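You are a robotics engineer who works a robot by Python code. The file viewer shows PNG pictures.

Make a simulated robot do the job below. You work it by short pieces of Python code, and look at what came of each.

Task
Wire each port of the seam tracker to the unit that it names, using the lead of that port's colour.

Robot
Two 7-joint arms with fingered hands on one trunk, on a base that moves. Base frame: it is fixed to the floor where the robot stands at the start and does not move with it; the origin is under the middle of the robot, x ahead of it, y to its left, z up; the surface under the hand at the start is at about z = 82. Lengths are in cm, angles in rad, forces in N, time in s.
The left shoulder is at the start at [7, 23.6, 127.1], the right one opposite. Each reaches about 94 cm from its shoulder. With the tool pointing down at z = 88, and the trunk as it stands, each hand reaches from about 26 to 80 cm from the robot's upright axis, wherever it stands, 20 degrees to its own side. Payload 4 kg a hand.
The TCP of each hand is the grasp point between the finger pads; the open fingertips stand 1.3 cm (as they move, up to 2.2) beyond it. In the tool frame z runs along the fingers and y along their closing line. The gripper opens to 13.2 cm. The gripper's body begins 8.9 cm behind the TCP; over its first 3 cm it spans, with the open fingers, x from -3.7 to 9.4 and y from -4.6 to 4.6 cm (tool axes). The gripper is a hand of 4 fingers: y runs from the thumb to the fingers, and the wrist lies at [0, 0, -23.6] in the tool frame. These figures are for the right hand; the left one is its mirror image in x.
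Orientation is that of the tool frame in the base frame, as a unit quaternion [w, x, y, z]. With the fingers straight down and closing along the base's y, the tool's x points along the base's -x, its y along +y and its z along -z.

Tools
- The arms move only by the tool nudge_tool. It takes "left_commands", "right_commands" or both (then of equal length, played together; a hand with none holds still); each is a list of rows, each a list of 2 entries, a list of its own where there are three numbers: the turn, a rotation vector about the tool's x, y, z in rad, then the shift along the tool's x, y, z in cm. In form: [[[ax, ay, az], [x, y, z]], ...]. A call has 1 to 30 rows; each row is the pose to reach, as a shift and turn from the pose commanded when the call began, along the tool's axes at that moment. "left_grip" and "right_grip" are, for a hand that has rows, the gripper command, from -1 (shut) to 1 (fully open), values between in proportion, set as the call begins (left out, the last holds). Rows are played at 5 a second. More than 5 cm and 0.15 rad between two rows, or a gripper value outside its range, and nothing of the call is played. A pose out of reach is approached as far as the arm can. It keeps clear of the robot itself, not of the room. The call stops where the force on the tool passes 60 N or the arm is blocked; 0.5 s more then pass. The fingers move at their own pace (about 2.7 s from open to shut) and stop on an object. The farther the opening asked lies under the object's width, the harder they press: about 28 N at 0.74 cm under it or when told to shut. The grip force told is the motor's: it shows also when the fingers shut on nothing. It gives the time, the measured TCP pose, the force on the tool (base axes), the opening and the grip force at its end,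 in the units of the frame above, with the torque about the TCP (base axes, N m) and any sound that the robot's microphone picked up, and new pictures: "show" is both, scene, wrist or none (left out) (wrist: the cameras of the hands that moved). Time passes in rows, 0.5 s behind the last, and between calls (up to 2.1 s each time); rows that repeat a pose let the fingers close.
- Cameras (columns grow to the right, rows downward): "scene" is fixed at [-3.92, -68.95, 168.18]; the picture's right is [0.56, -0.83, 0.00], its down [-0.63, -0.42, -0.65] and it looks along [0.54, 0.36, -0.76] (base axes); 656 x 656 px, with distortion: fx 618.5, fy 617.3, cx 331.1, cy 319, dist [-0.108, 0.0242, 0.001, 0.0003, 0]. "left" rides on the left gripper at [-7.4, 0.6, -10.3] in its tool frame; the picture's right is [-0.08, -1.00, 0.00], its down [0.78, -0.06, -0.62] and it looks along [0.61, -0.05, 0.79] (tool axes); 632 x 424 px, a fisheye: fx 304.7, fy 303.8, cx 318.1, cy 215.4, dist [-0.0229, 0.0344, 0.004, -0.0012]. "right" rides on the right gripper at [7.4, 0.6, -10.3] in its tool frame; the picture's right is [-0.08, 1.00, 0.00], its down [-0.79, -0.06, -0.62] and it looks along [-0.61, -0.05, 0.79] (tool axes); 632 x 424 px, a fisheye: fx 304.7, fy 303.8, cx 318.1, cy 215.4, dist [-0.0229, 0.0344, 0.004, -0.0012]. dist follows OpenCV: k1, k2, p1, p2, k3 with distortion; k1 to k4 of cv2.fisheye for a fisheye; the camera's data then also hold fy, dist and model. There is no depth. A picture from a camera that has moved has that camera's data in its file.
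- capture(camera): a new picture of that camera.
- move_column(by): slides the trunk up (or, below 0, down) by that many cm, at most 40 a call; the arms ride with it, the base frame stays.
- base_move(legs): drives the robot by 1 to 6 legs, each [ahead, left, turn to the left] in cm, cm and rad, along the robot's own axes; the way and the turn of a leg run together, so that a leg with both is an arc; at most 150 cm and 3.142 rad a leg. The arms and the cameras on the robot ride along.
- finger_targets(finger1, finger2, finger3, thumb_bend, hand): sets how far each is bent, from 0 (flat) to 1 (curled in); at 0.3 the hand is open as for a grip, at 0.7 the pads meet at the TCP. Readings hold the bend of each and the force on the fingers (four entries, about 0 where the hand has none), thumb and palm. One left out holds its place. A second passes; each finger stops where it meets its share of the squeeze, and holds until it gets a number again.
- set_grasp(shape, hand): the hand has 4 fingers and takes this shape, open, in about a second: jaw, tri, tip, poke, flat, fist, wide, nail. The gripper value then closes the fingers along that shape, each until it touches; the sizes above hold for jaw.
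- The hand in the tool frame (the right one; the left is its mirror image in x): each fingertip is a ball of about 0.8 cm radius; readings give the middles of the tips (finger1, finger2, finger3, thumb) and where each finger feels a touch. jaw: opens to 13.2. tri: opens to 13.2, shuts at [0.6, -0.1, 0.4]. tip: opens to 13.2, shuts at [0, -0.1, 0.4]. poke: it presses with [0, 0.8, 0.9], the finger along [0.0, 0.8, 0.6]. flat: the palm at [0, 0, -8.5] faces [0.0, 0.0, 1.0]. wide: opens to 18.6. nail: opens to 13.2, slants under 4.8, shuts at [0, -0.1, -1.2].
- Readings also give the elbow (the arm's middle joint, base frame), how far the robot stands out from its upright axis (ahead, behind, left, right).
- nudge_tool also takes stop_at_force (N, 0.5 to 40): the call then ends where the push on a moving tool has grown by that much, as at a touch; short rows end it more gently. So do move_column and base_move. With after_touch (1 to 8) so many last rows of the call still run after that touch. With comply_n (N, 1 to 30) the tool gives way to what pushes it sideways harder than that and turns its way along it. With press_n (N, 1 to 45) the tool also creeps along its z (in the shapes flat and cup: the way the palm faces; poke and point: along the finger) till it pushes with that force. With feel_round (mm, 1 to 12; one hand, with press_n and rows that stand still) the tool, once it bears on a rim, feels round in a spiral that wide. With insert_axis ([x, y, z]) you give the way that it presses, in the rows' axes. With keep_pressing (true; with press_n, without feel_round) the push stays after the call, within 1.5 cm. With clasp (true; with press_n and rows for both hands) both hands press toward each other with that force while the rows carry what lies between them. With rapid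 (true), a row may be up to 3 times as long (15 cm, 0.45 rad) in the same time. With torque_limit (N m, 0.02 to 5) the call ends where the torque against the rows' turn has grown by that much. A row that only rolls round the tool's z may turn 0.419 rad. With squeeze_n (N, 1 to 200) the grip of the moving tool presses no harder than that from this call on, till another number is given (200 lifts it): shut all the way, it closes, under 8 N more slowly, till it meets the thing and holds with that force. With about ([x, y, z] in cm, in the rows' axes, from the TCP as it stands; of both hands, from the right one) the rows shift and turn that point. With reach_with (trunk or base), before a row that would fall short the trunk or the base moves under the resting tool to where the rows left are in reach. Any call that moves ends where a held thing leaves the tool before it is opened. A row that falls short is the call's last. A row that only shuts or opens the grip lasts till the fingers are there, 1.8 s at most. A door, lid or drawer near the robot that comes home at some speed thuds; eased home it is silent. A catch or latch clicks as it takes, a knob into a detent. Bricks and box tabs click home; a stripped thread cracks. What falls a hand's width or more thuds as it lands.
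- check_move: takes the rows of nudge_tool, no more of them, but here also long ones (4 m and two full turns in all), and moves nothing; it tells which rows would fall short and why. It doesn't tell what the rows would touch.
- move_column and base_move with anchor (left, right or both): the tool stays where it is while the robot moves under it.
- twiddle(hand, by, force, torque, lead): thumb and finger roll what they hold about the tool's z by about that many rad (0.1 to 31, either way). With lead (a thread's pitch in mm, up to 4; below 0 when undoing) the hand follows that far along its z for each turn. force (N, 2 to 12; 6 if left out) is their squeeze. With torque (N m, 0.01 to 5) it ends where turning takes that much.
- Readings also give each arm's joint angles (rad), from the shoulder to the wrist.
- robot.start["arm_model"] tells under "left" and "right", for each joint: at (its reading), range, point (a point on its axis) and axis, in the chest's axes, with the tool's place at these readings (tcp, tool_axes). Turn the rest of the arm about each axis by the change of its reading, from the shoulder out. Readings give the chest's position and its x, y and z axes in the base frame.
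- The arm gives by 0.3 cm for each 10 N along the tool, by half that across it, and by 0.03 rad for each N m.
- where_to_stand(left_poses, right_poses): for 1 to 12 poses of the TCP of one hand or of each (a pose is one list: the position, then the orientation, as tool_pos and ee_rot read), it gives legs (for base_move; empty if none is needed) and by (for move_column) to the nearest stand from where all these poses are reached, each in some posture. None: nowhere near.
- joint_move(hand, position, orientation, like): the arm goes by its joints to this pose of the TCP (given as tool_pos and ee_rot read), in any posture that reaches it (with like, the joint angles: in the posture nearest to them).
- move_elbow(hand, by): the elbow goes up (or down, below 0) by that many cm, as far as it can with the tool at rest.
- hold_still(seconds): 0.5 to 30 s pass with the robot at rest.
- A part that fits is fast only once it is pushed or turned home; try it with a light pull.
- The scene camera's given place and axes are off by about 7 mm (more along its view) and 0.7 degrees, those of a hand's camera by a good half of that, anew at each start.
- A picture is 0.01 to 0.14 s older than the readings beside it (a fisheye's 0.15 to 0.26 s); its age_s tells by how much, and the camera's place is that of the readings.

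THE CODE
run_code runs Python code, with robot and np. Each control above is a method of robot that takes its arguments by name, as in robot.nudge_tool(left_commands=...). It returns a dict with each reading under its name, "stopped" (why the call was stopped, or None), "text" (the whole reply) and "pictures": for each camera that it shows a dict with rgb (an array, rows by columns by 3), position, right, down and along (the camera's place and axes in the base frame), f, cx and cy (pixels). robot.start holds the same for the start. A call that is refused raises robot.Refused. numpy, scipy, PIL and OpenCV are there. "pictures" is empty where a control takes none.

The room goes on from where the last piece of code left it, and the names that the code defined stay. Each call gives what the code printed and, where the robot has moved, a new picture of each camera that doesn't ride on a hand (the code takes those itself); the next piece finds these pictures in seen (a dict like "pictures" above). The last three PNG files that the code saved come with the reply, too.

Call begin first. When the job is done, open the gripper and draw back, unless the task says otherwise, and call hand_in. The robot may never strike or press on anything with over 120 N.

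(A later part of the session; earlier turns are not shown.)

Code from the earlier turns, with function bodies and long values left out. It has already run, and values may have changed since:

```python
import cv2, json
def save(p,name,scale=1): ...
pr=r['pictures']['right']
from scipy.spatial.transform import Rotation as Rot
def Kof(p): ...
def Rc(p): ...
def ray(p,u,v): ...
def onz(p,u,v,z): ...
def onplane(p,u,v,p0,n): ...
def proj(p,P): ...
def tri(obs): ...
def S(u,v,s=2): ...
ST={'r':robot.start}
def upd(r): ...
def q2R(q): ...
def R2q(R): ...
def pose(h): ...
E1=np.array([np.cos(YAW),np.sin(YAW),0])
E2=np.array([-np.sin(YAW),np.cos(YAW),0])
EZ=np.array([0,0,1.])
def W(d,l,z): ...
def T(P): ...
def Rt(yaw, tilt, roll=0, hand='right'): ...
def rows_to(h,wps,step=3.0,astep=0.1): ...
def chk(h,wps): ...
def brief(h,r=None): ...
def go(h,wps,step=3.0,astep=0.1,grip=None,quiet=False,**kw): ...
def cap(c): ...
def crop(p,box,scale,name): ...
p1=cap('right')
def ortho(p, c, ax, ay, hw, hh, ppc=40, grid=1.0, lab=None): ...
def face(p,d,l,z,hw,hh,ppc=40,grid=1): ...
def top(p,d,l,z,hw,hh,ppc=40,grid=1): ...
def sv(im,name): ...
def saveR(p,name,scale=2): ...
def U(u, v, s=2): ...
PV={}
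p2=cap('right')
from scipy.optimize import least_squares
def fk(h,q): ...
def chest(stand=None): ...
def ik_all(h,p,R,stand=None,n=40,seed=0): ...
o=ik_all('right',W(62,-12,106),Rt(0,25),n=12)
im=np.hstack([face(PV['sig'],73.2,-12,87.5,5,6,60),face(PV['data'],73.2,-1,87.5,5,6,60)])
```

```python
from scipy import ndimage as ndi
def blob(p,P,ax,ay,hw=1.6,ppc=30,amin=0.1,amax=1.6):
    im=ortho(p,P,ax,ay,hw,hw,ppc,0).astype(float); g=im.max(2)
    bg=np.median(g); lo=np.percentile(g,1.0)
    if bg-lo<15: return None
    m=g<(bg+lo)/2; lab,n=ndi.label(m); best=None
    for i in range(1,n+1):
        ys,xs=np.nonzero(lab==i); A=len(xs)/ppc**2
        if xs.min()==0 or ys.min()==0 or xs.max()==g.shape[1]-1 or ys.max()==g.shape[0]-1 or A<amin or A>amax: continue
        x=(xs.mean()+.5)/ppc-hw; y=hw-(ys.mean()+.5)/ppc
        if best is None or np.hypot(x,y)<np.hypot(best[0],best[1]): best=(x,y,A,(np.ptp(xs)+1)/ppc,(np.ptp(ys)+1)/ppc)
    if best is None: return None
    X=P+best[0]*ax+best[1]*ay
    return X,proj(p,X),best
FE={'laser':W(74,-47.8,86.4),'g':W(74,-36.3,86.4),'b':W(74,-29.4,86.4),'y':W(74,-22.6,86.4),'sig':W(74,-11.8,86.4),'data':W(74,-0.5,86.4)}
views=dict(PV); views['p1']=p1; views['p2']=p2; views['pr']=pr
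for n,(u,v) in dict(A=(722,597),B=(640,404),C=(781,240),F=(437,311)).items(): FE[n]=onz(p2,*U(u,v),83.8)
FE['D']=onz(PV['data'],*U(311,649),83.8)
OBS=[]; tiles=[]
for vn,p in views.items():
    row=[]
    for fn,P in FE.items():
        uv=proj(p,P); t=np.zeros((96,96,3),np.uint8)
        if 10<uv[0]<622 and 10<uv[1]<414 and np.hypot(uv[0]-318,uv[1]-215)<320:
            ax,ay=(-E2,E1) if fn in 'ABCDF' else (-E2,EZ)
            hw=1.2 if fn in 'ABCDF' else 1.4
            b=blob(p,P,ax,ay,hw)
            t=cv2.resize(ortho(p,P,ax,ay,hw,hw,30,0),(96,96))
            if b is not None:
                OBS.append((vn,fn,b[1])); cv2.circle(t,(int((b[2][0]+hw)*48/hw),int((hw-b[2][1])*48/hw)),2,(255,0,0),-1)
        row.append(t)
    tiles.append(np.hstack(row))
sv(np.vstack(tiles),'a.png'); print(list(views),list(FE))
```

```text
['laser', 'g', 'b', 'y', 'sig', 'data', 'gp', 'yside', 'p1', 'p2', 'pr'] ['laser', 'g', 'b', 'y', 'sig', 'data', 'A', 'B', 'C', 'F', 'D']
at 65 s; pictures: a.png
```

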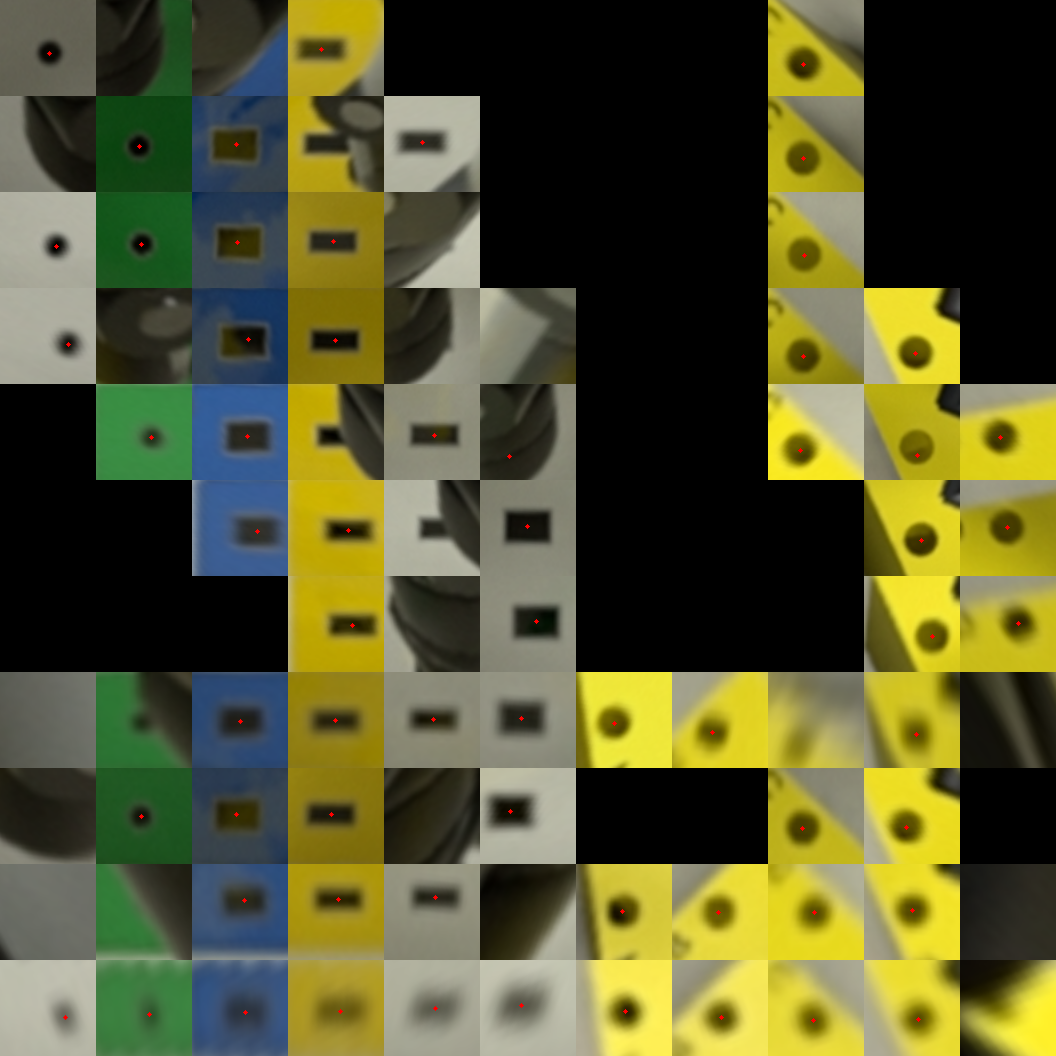

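```python
go('right',(W(50,-16,97),Rt(0,10)))
for i,(P,R) in enumerate([(W(50,-16,94),Rt(-45,0)),(W(46,-14,91),Rt(-90,0)),(W(56,-16,94),Rt(-70,-5)),(W(60,-20,95),Rt(-20,10,-25)),(W(62,-22,96),Rt(10,15,25)),(W(58,-20,95),Rt(50,10)),(W(58,-18,96),Rt(0,-10))]):
    go('right',(P,R)); upd(robot.hold_still(seconds=0.8)); views['c%d'%i]=cap('right')
saveR(views['c1'],'b.png')
def collect(views,FE):
    OBS=[]; tiles=[]
    for vn,p in views.items():
        row=[]
        for fn,P in FE.items():
            uv=proj(p,P); t=np.zeros((64,64,3),np.uint8)
            if 10<uv[0]<622 and 10<uv[1]<414 and np.hypot(uv[0]-318,uv[1]-215)<320:
                ax,ay=(-E2,E1) if fn in 'ABCDF' else (-E2,EZ)
                hw=1.2 if fn in 'ABCDF' else 1.4
                b=blob(p,P,ax,ay,hw)
                t=cv2.resize(ortho(p,P,ax,ay,hw,hw,30,0),(64,64))
                if b is not None:
                    OBS.append((vn,fn,b[1])); cv2.circle(t,(int((b[2][0]+hw)*32/hw),int((hw-b[2][1])*32/hw)),1,(255,0,0),-1)
            row.append(t)
        tiles.append(np.hstack(row))
    return OBS,np.vstack(tiles)
OBS,t=collect(views,FE); sv(t,'a.png')
def corr(p,x,v=None):
    q=dict(p); R=Rc(p); pos=p['position']+R@x[3:6]; R=R@Rot.from_rotvec(x[:3]).as_matrix()
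    if v is not None: pos=pos+v[3:6]; R=Rot.from_rotvec(v[:3]).as_matrix()@R
    q['position']=pos; q['right'],q['down'],q['along']=R.T; return q
def BA(views,OBS,FE,x0=None):
    vn=list(views); fn=list(FE)
    def res(x):
        c=x[:6]; V=x[6:6+6*len(vn)].reshape(-1,6); X=x[6+6*len(vn):].reshape(-1,3)
        cams={n:corr(views[n],c,V[i]) for i,n in enumerate(vn)}
        r=[(proj(cams[a],X[fn.index(b)])-uv)/0.4 for a,b,uv in OBS]
        return np.r_[np.concatenate(r),(V/np.array([.003]*3+[.1]*3)).ravel(),c/np.array([.007]*3+[.4]*3)]
    x=np.r_[np.zeros(6+6*len(vn)),np.concatenate([FE[f] for f in fn])]
    s=least_squares(res,x,loss='soft_l1',x_scale='jac')
    x=s.x; cov=np.linalg.inv(s.jac.T@s.jac); sd=np.sqrt(np.diag(cov))
    V=x[6:6+6*len(vn)].reshape(-1,6); X=x[6+6*len(vn):].reshape(-1,3)
    e=np.linalg.norm(s.fun[:2*len(OBS)].reshape(-1,2),axis=1)*.4
    print('cal',np.degrees(x[:3]),x[3:6],'sd',np.degrees(sd[:3]),sd[3:6]); print('med err',np.median(e),[(o[0],o[1],round(k,1)) for o,k in zip(OBS,e) if k>1.2])
    print('view rms',np.degrees(V[:,:3].std(0)),V[:,3:].std(0))
    return x[:6],{f:X[i] for i,f in enumerate(fn)},{n:V[i] for i,n in enumerate(vn)},e
CAL,FE2,VV,e=BA(views,OBS,FE)
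OBS=[o for o,k in zip(OBS,e) if k<1.5]
CAL,FE2,VV,e=BA(views,OBS,FE)
for f in FE2: print(f,T(FE2[f]))
```

```text
right T [ 49.76 -16.06  97.04] F [-0.57 -0.46 -0.5 ] open 13.22 grip 0.0 stop None q [ 1.24  1.71 -1.84  2.26 -0.93 -0.46  0.81] t 65.8 []
right T [ 50.19 -15.92  94.02] F [-0.16 -0.39  0.6 ] open 13.22 grip 0.1 stop None q [ 1.2   1.56 -1.81  2.07 -1.02 -0.28  1.62] t 67.9 []
right T [ 45.91 -13.81  91.06] F [ 0.   0.  -0.7] open 13.22 grip 0.0 stop None q [ 1.08  1.52 -1.84  2.14 -0.9  -0.4   2.46] t 70.7 []
right T [ 55.92 -16.16  94.15] F [-0.17  0.15  0.  ] open 13.22 grip 0.0 stop None q [ 1.18  1.5  -1.71  1.85 -1.03 -0.08  1.93] t 72.8 []
right T [ 59.95 -20.06  94.82] F [ 0.06 -0.41  0.4 ] open 13.22 grip 0.1 stop None q [ 1.46  1.13 -2.06  1.72 -1.39 -0.4   1.39] t 76.1 []
right T [ 61.99 -22.09  96.05] F [-0.09 -0.04  0.2 ] open 13.22 grip 0.0 stop None q [ 1.42  1.68 -2.06  1.6  -0.59  0.37  0.26] t 79.5 []
right T [ 58.06 -19.77  94.92] F [ 0.21 -0.24 -1.2 ] open 13.22 grip 0.1 stop None q [ 1.36  1.63 -1.93  1.85 -0.85 -0.09 -0.31] t 82.6 []
right T [ 58.14 -17.95  96.04] F [ 0.89 -0.06 -0.1 ] open 13.22 grip 0.1 stop None q [ 1.42  1.36 -1.89  1.65 -1.24  0.04  0.69] t 86.0 []
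cal [-0.   -0.13 -0.13] [0.01 0.55 0.64] sd [0.12 0.11 0.12] [0.09 0.11 0.09]
med err 0.10918565700023036 [('y', 'b', np.float64(2.0)), ('sig', 'data', np.float64(7.0)), ('sig', 'F', np.float64(2.1)), ('c4', 'b', np.float64(1.5))]
view rms [0.05 0.04 0.06] [0.05 0.04 0.05]
cal [-0.01 -0.13 -0.12] [0.01 0.53 0.64] sd [0.12 0.11 0.12] [0.09 0.11 0.09]
med err 0.0895143025788815 []
view rms [0.04 0.04 0.05] [0.04 0.04 0.05]
laser [ 74.46 -47.94  86.66]
g [ 74.48 -36.27  86.67]
b [ 74.51 -29.48  86.68]
y [ 74.54 -22.7   86.66]
sig [ 74.54 -12.03  86.69]
data [74.59 -0.54 86.7 ]
A [ 46.89 -23.    83.97]
B [ 57.37 -19.82  83.98]
C [ 68.48 -29.93  83.98]
F [64.21 -8.41 83.99]
D [69.88  8.58 84.  ]
at 87 s; pictures: scene, b.png, a.png
```

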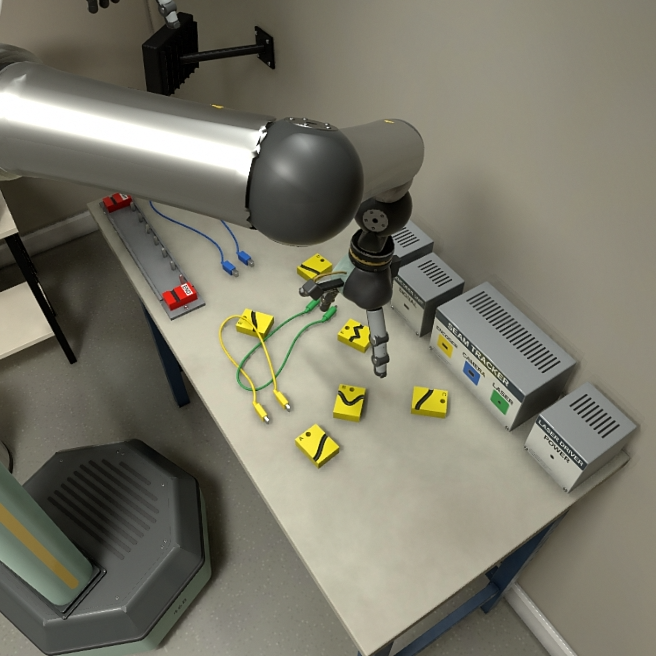

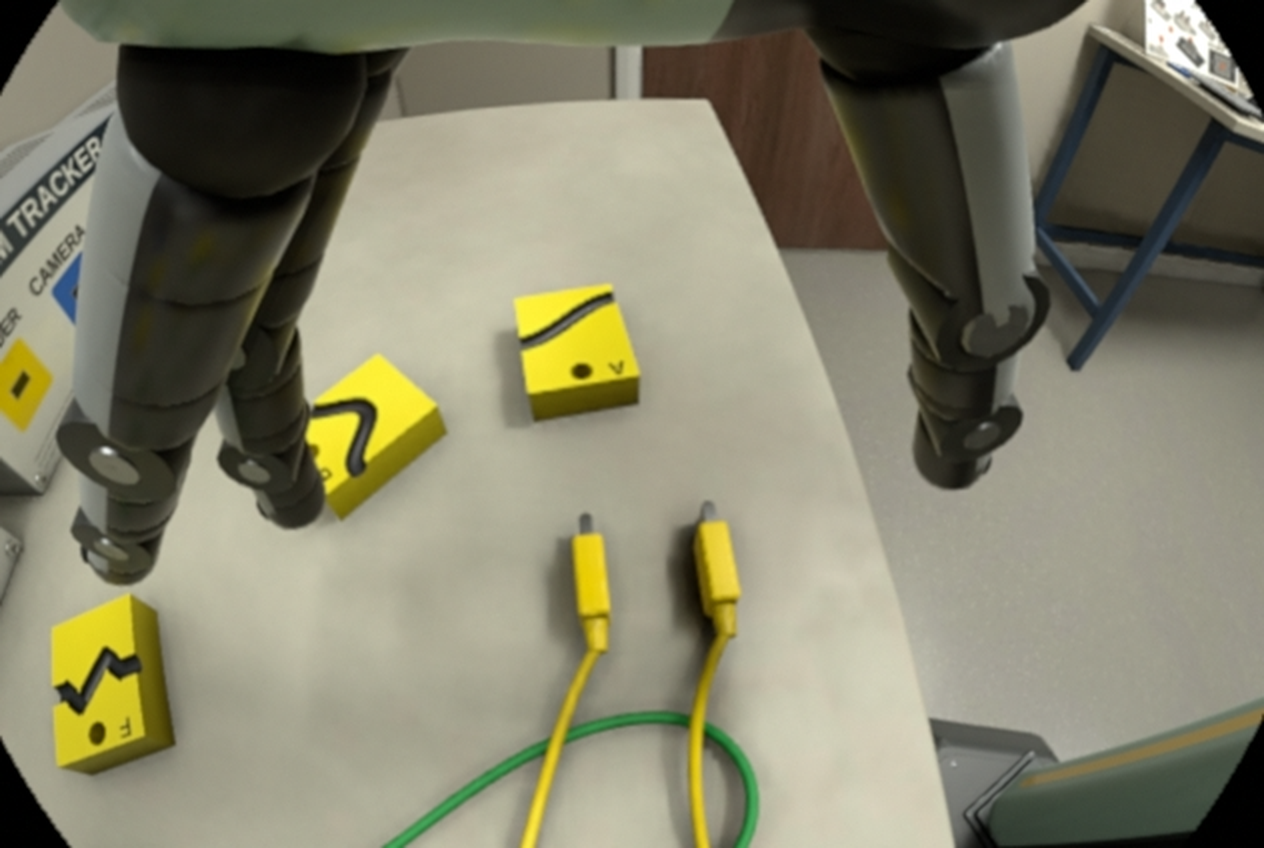

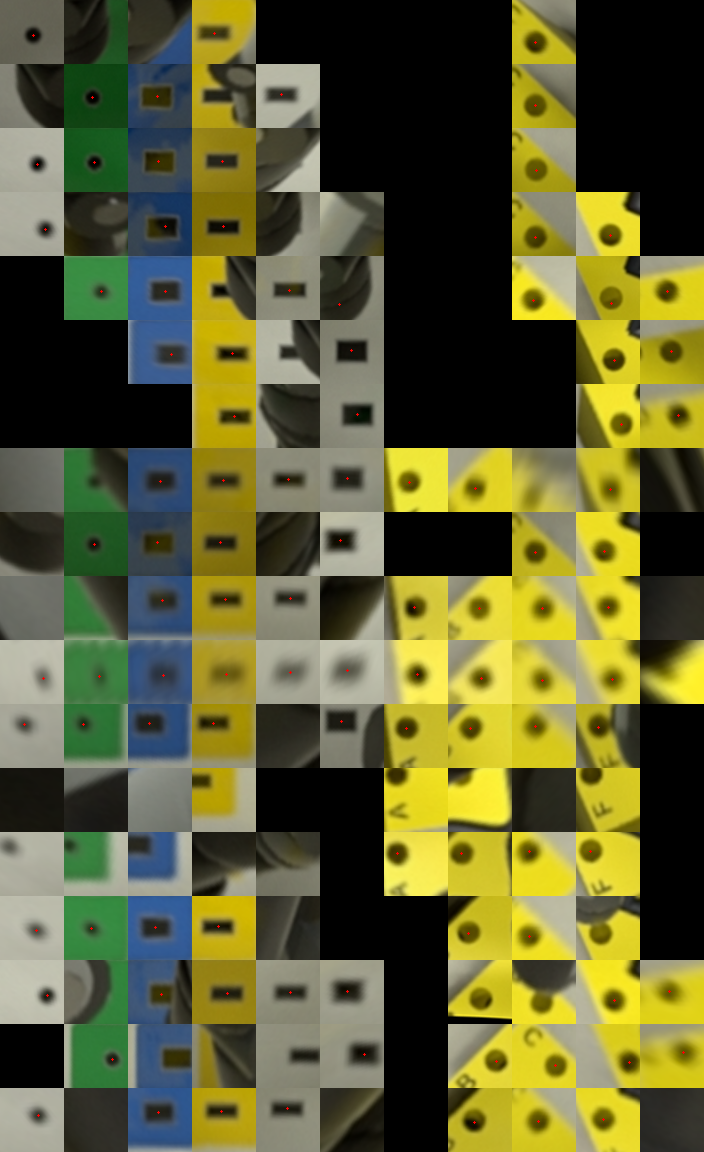

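```python
cv={n:corr(p,CAL) for n,p in views.items()}
OBS,t=collect(cv,FE2)
CAL,FE3,VV,e=BA(views,OBS,FE2)
OBS=[o for o,k in zip(OBS,e) if k<0.8]
CAL,FE3,VV,e=BA(views,OBS,FE3)
for f in FE3: print(f,T(FE3[f]))
FE=FE3
cv={n:corr(p,CAL,VV[n]) for n,p in views.items()}
def rcap(): return corr(cap('right'),CAL)
im=np.hstack([top(cv['c1'],44.5,-14.5,84,4,4,75),top(cv['p2'],44.5,-14.5,84,4,4,75)])
im2=np.hstack([face(cv['yside'],45.8,-14.5,83,4,2.5,75),face(cv['yside'],41.7,-14.5,83,4,2.5,75)])
sv(np.vstack([im,im2]),'a.png')
```

```text
cal [-0.01 -0.13 -0.11] [0.02 0.56 0.63] sd [0.11 0.1  0.11] [0.07 0.11 0.09]
med err 0.12723602414386442 [('y', 'b', np.float64(1.8)), ('sig', 'data', np.float64(7.5)), ('gp', 'sig', np.float64(11.1)), ('c0', 'F', np.float64(1.4)), ('c1', 'b', np.float64(3.0)), ('c2', 'sig', np.float64(6.2)), ('c3', 'F', np.float64(1.5)), ('c5', 'y', np.float64(5.6))]
view rms [0.05 0.05 0.07] [0.05 0.05 0.05]
cal [-0.01 -0.13 -0.12] [0.02 0.56 0.65] sd [0.11 0.1  0.11] [0.06 0.11 0.09]
med err 0.08284717772138935 []
view rms [0.05 0.05 0.05] [0.05 0.04 0.05]
laser [ 74.48 -47.92  86.67]
g [ 74.51 -36.25  86.68]
b [ 74.54 -29.46  86.68]
y [ 74.57 -22.68  86.67]
sig [ 74.57 -12.01  86.7 ]
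data [74.61 -0.53 86.71]
A [ 46.91 -22.98  83.96]
B [ 57.4  -19.8   83.98]
C [ 68.51 -29.91  83.99]
F [64.24 -8.4  84.01]
D [69.9   8.59 84.02]
at 87 s; pictures: a.png
```

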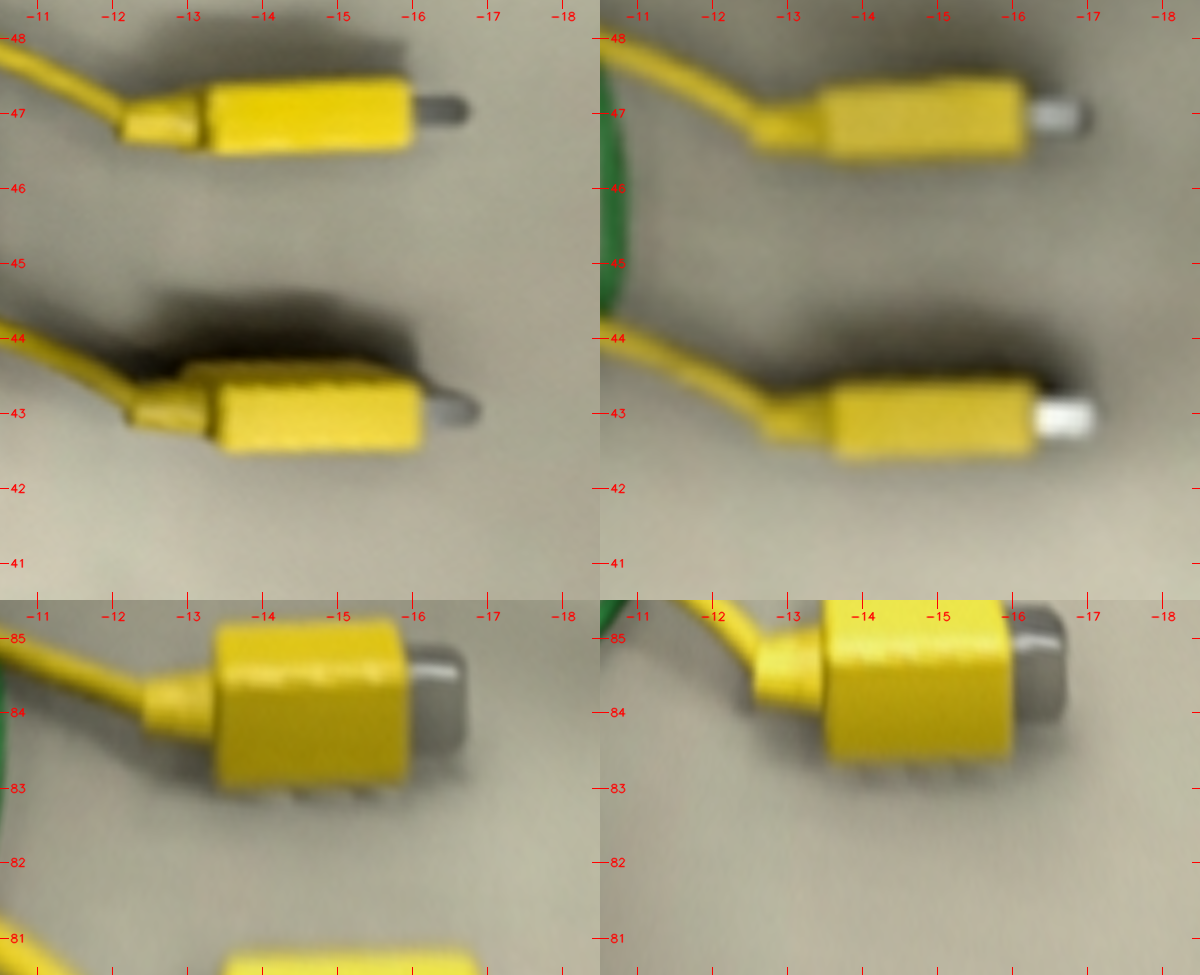

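```python
print(chk('right',[(W(55,5,98),Rt(20,10)),(W(54,17,91),Rt(0,20))]))
go('right',[(W(55,5,98),Rt(20,10))]); 
go('right',[(W(54,16,91),Rt(0,20))]); upd(robot.hold_still(seconds=0.8)); cv['b1']=rcap()
go('right',[(W(56,10,91),Rt(70,20))]); upd(robot.hold_still(seconds=0.8)); cv['b2']=rcap()
saveR(cv['b1'],'a.png'); saveR(cv['b2'],'b.png')
```

```text
every row is in reach
right fingertips at the last pose, as now bent (base frame): [[57.7, 5.0, 91.4], [59.1, 1.3, 90.6], [61.7, 3.3, 92.9], [53.3, -12.5, 90.7]]
right T [54.9   5.06 98.24] F [ 0.12 -0.28  0.5 ] open 13.22 grip 0.1 stop None q [ 1.39  1.06 -1.84  2.13 -1.15 -0.45  1.05] t 88.9 []
right T [54.1  15.81 90.8 ] F [ 0.28  0.12 -0.3 ] open 13.22 grip 0.0 stop None q [ 1.23  0.59 -1.87  1.89 -1.23 -0.77  1.69] t 91.0 []
right T [55.8   9.97 91.16] F [ 0.21 -0.24  0.3 ] open 13.22 grip 0.1 stop None q [ 1.39  1.02 -2.13  1.94 -0.56 -0.32 -0.1 ] t 94.7 []
at 96 s; pictures: scene, a.png, b.png
```

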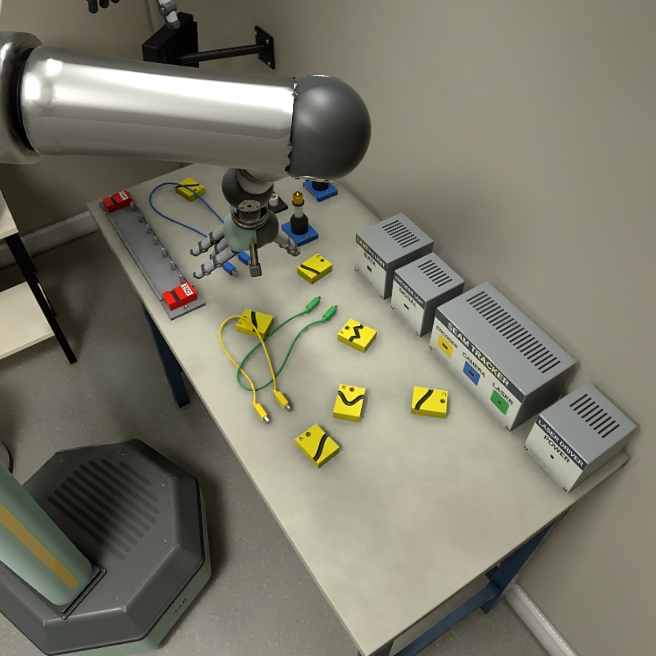

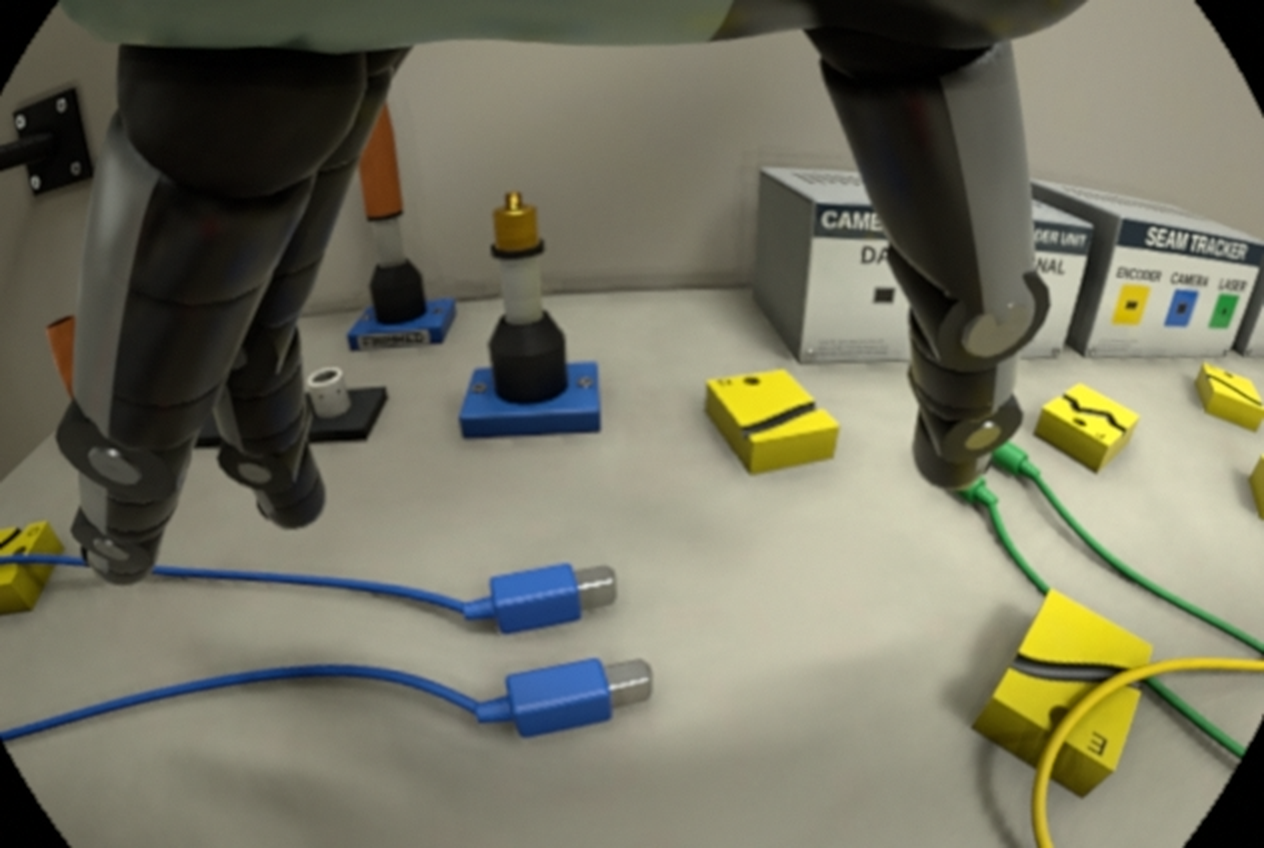

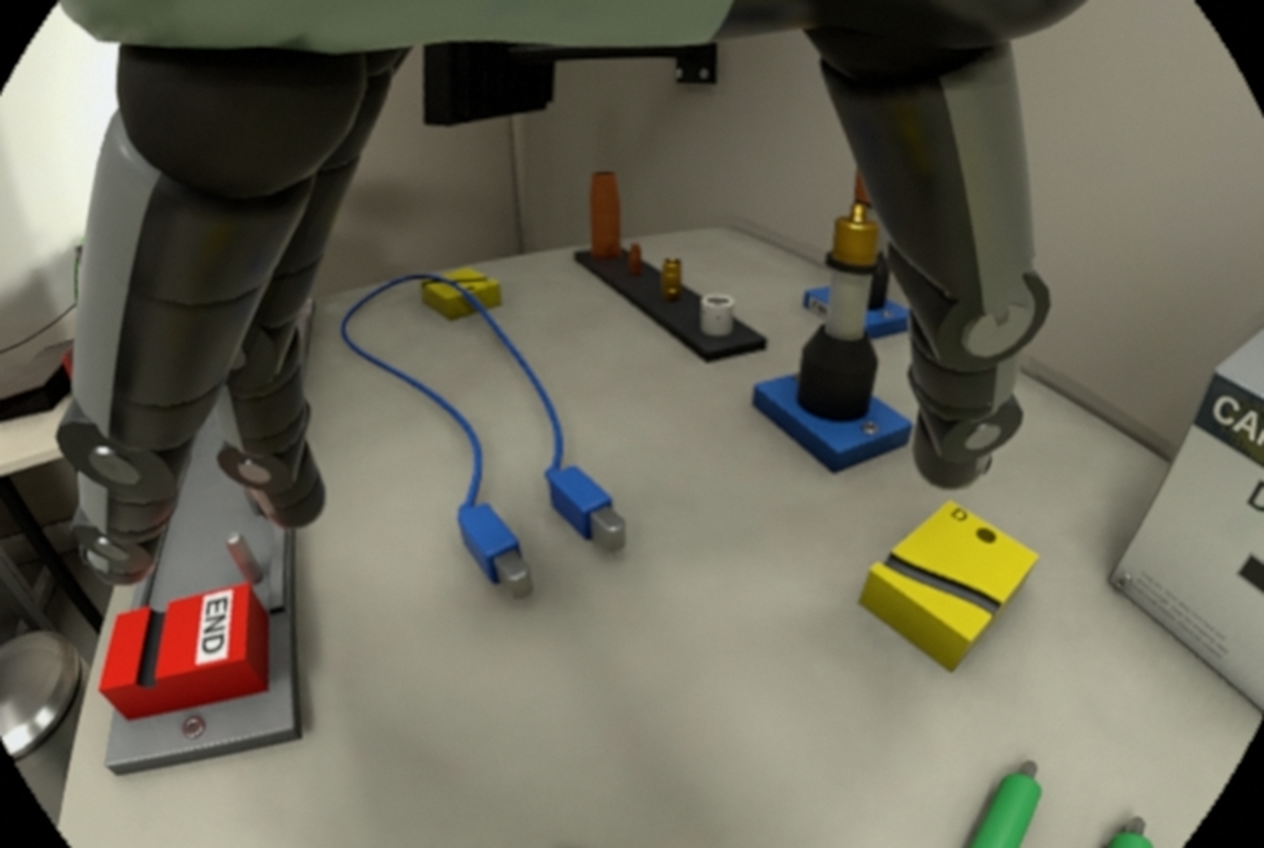

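```python
for n,a,b in (('B1 tip',(652,679),(521,586)),('B2 tip',(616,584),(615,538)),('B1 top front far',(601,660),(519,541)),('B2 top front far',(572,565),(610,498))):
    X,e=tri([(cv['b1'],*U(*a)),(cv['b2'],*U(*b))]); print(n,T(X),e)
im=np.hstack([top(cv['b1'],56.3,18.3,83.75,4,4,75),top(cv['b2'],56.3,18.3,83.75,4,4,75)])
im2=np.hstack([face(cv['b1'],53.7,18.3,83,4,2.5,75),ortho(cv['b2'],W(56.3,16,83),E1,EZ,4,2.5,75)])
sv(np.vstack([im,im2]),'a.png')
im=np.hstack([face(cv['yside'],46.5,-14.5,83,4,2.5,75),face(cv['yside'],42.5,-14.5,83,4,2.5,75)])
im2=np.hstack([top(cv['gp'],63.5,-1,82.8,4,4,75),top(cv['b2'],63.5,-1,82.8,4,4,75)])
sv(np.vstack([im,im2]),'b.png')
```

```text
B1 tip [54.11 15.19 83.21] [0.06, 0.06]
B2 tip [57.91 15.99 83.28] [0.07, 0.07]
B1 top front far [54.53 16.62 83.85] [0.0, 0.0]
B2 top front far [58.32 17.4  83.91] [0.04, 0.04]
at 96 s; pictures: a.png, b.png
```

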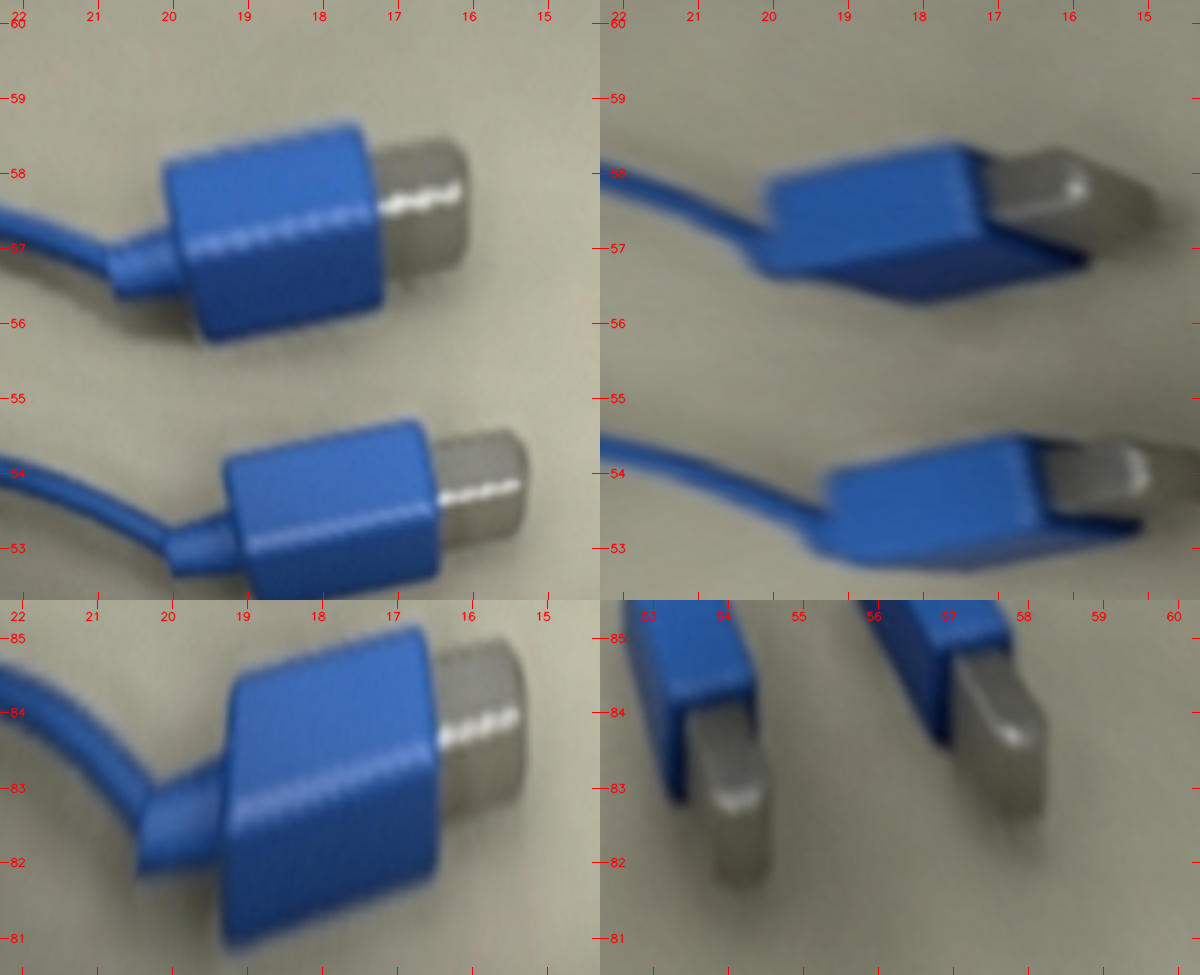

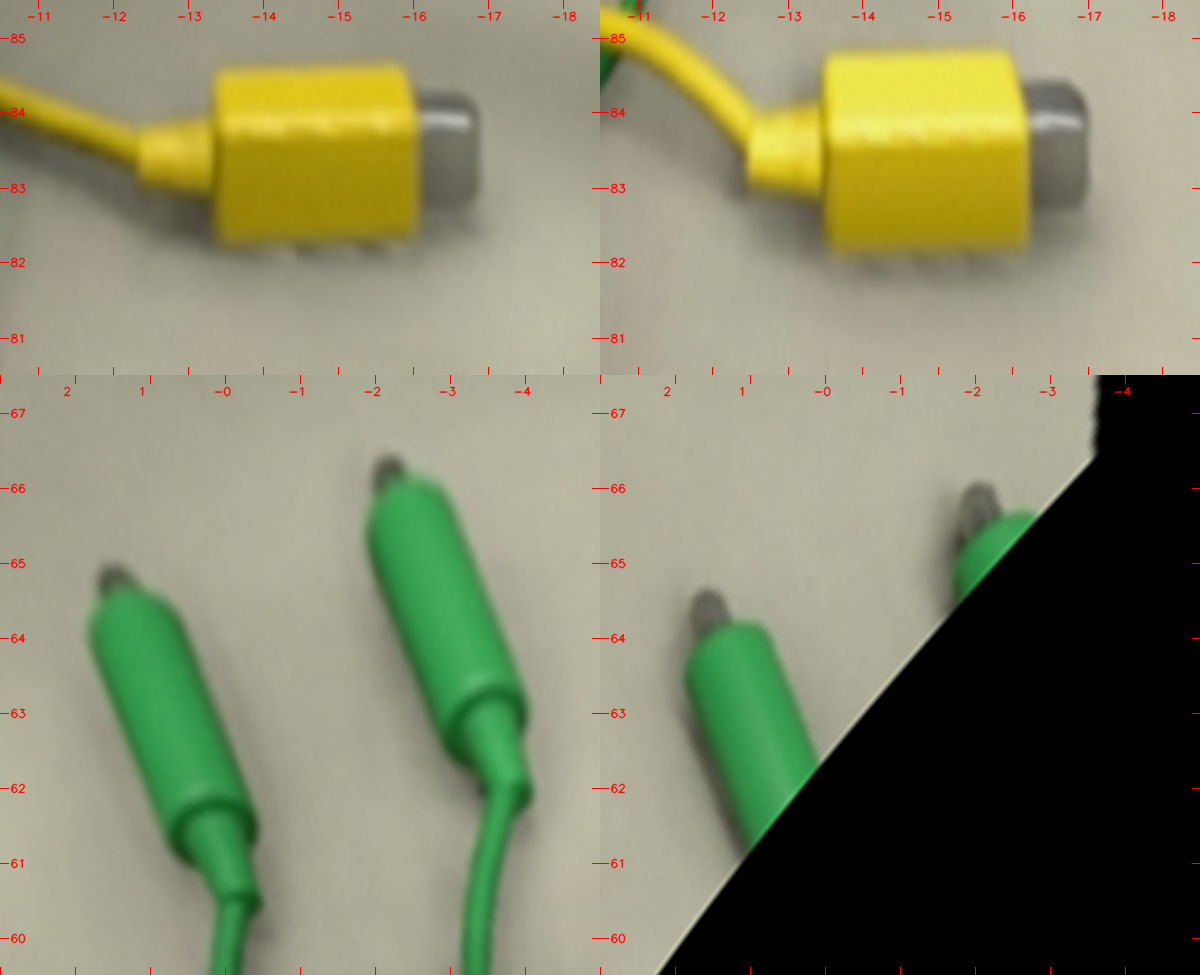

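```python
def G(o): return o/6.6-1
PIN=np.array([0,-0.1,0.43])   # pinch point in the tool frame
def tcp_for(P,R): return P-R@PIN
def settle(s=0.6): return upd(robot.hold_still(seconds=s))
def pinch(h='right'):
    p,R=pose(h); f=np.array(ST['r'][h+'_fingertips']); return p+R@((f[1]+f[3])/2)
def mark(p,pts,name,box=None,scale=4,col=(255,0,0)):
    im=p['rgb'][::-1,::-1].copy()
    if box is None: box=(200,150,430,350)
    im=cv2.resize(im[box[1]:box[3],box[0]:box[2]],None,fx=scale,fy=scale,interpolation=cv2.INTER_CUBIC)
    for P in pts:
        u,v=proj(p,P); u=(631-u-box[0]+.5)*scale-.5; v=(423-v-box[1]+.5)*scale-.5
        cv2.circle(im,(int(round(u)),int(round(v))),2,col,-1)
    if name: sv(im,name)
    return im
go('right',[(W(54,4,95),Rt(20,10)),(W(48,-12,93),Rt(-40,0))],grip=G(2.3))
R=Rt(-87.7,0)
go('right',(tcp_for(W(46.97,-14.6,87),R),R)); settle()
p=rcap(); tp,tR=pose('right'); f=np.array(ST['r']['right_fingertips']); print(f)
mark(p,[tp+tR@x for x in f]+[pinch()],'a.png',box=(120,100,500,380),scale=3)
sv(top(p,46,-14.5,83.8,4,4,75),'b.png')
sv(ortho(p,tp+tR@np.array([0.9,0,-3]),-tR[:,1],-tR[:,2],9,6,60,0),'c.png')
```

```text
right T [ 48.15 -12.26  92.82] F [0.61 0.37 0.  ] open 2.17 grip 0.0 stop None q [ 1.31  1.47 -2.01  2.11 -0.96 -0.36  1.64] t 100.1 []
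right T [ 47.07 -14.46  87.41] F [-0.56  0.3  -1.1 ] open 2.17 grip 0.0 stop None q [ 1.14  1.43 -2.01  2.   -0.76 -0.38  2.35] t 102.3 []
[[ 2.31 10.28 -1.22]
 [ 0.05  1.86  0.55]
 [-2.26 10.   -0.99]
 [ 0.03 -2.06  0.38]]
at 103 s; pictures: scene, a.png, b.png, c.png
```

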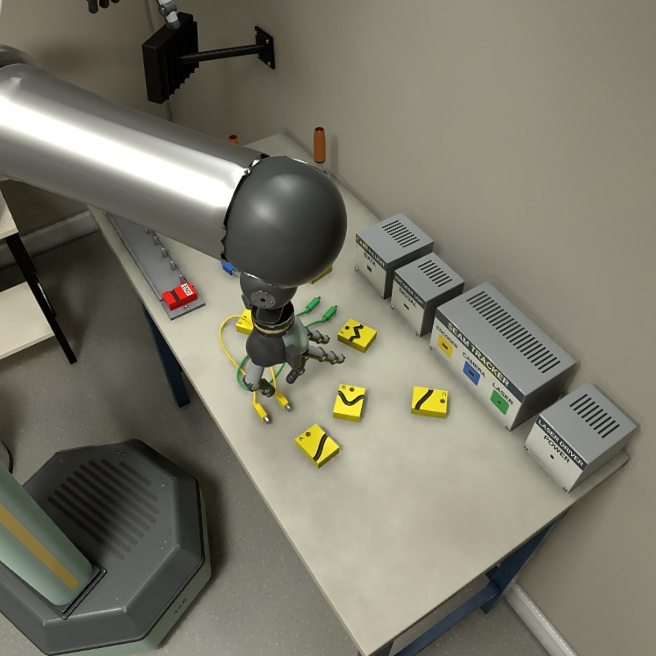

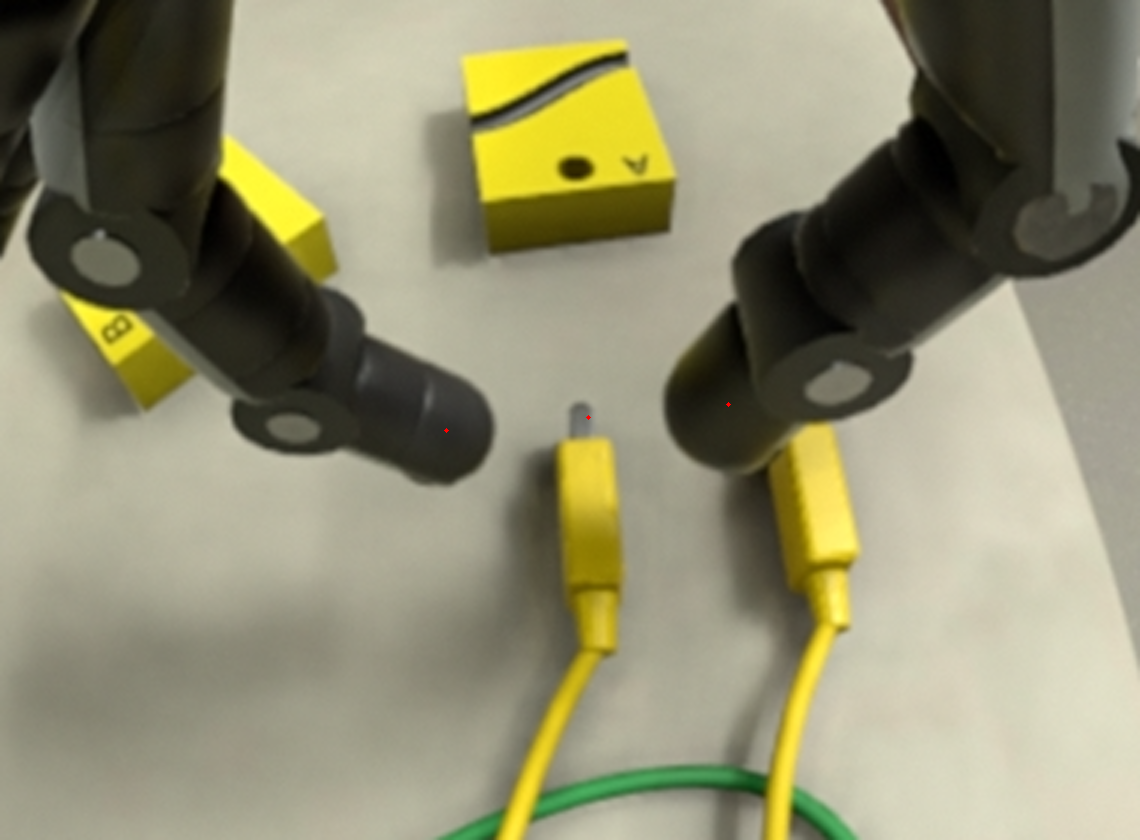

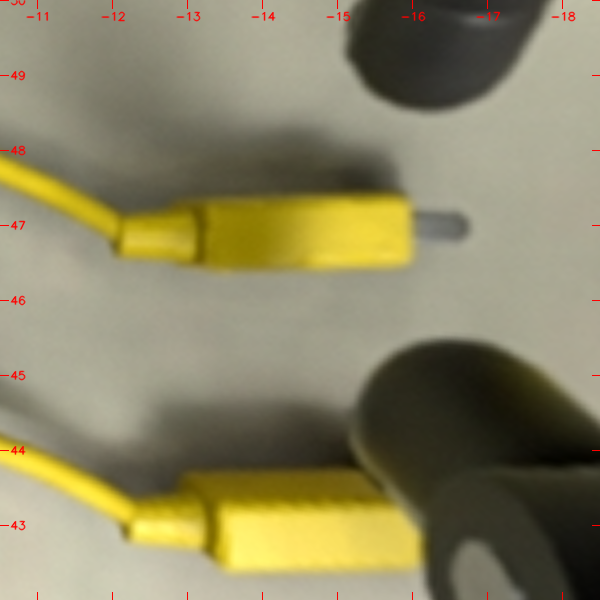

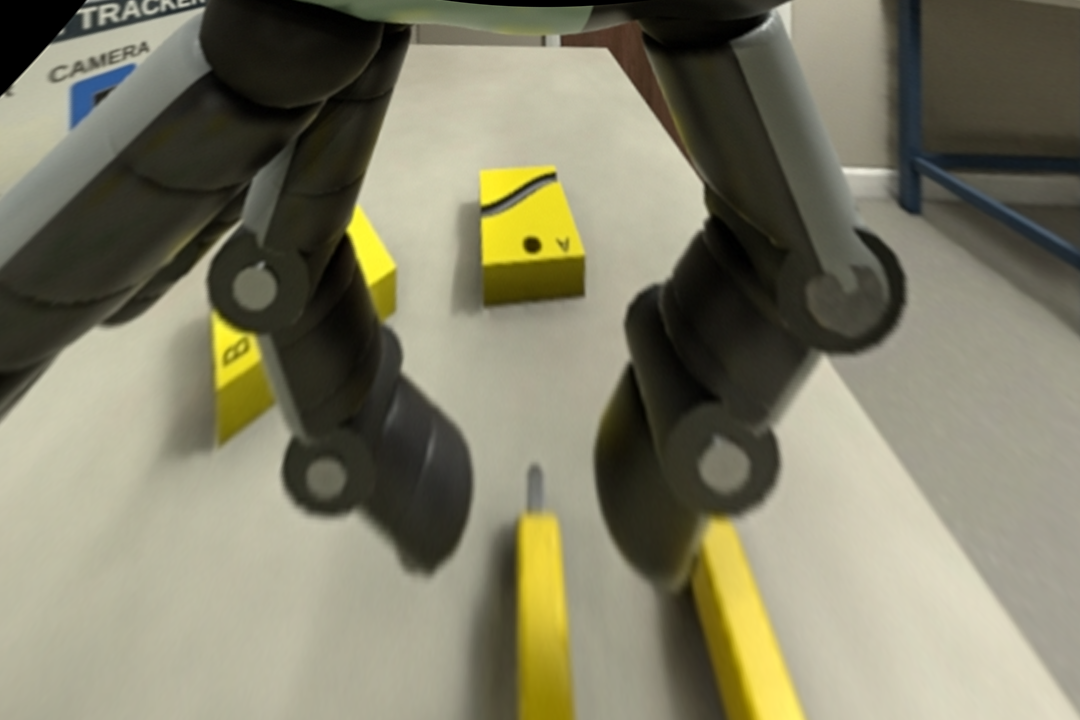

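```python
R=Rt(-87.7,0)
go('right',(tcp_for(W(46.97,-14.6,83.35),R),R),step=0.8,stop_at_force=3); settle()
print(T(pinch()),ST['r']['right_finger forces'])
def close(g=-1,n=8,**kw):
    r=upd(robot.nudge_tool(right_commands=[[[0,0,0],[0,0,0]]]*n,right_grip=g,**kw)); brief('right'); print(r['right_fingertips'],r['right_finger forces']); return r
a=mark(rcap(),[pinch()],None)
close(squeeze_n=12)
b=mark(rcap(),[pinch()],None)
sv(np.hstack([a,b])[:, :],'a.png')
print(ST['r']['text'])
```

```text
right T [ 47.16 -14.46  83.67] F [-0.85 -0.04  0.9 ] open 2.17 grip 0.2 stop None q [ 1.13  1.34 -2.12  1.9  -0.64 -0.37  2.34] t 104.8 []
[ 47.06 -14.43  83.22] [0.0, 0.0, 0.0, 0.0, 0.0, 0.1]
right T [ 47.16 -14.46  83.68] F [ 0.58  0.68 -0.3 ] open 0.59 grip 12.2 stop None q [ 1.13  1.34 -2.11  1.9  -0.64 -0.37  2.34] t 108.0 []
[[2.28, 8.37, 0.19], [0.08, 0.87, 0.44], [-2.3, 7.81, 0.31], [0.03, -1.34, 0.26]] [0.0, 11.4, 0.0, 0.1, 11.3, 0.0]
clock: 108.0
left_tool_pos: [57.7, 7.83, 131.04]
left_ee_rot: [-0.001, -0.001, 1.0, 0.0]
left_force: [0.0, 0.5, 0.7]
left_mean force: [-0.08, -0.03, -0.04]
left_wrist_torque: [0.02, 0.02, 0.02]
left_opening: 13.16
left_grip_force: 0.0
left_shape: jaw
left_bend: [0.3, 0.3, 0.3, 0.3]
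left_finger forces: [0.0, 0.0, 0.0, 0.0, 0.1, 0.0]
left_fingertips: [[-2.27, 7.42, 0.57], [0.08, 7.42, 0.52], [2.29, 7.4, 0.6], [-0.05, -7.56, 0.4]]
left_joint angles: [2.236, 0.072, -1.833, 1.578, -1.36, 0.661, -1.655]
left_elbow: [44.25, 34.39, 163.54]
right_tool_pos: [37.76, -31.74, 83.68]
right_ee_rot: [0.0, 0.824, 0.567, 0.002]
right_force: [0.8, 0.4, -0.3]
right_mean force: [0.15, -0.13, 0.01]
right_wrist_torque: [-0.02, -0.02, -0.02]
right_opening: 0.59
right_grip_force: 12.2
right_shape: tip
right_bend: [0.21, 0.7, 0.26, 0.67]
right_finger forces: [0.0, 11.4, 0.0, 0.1, 11.3, 0.0]
right_fingertips: [[2.28, 8.37, 0.19], [0.08, 0.87, 0.44], [-2.3, 7.81, 0.31], [0.03, -1.34, 0.26]]
right_touch: [-, [0.0, 0.39, 0.56], -, [0.03, -0.59, 0.27]]
right_joint angles: [1.127, 1.34, -2.114, 1.901, -0.637, -0.368, 2.34]
right_elbow: [25.03, -45.51, 136.85]
right joints allow a turn about the tool's z of: [0.698, -5.411]
trunk travel left (down, up): [-91.0, 3.0]
robot x, y, heading: [9.17, 11.13, -0.002]
stands out: [58.5, 28.8, 30.0, 64.4]
chest position: [9.63, 11.13, 142.88]
chest axes: [[1.0, 0.0024, -0.0028], [-0.0024, 1.0, 0.0019], [0.0028, -0.0019, 1.0]]
at 108 s; pictures: scene, a.png
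```

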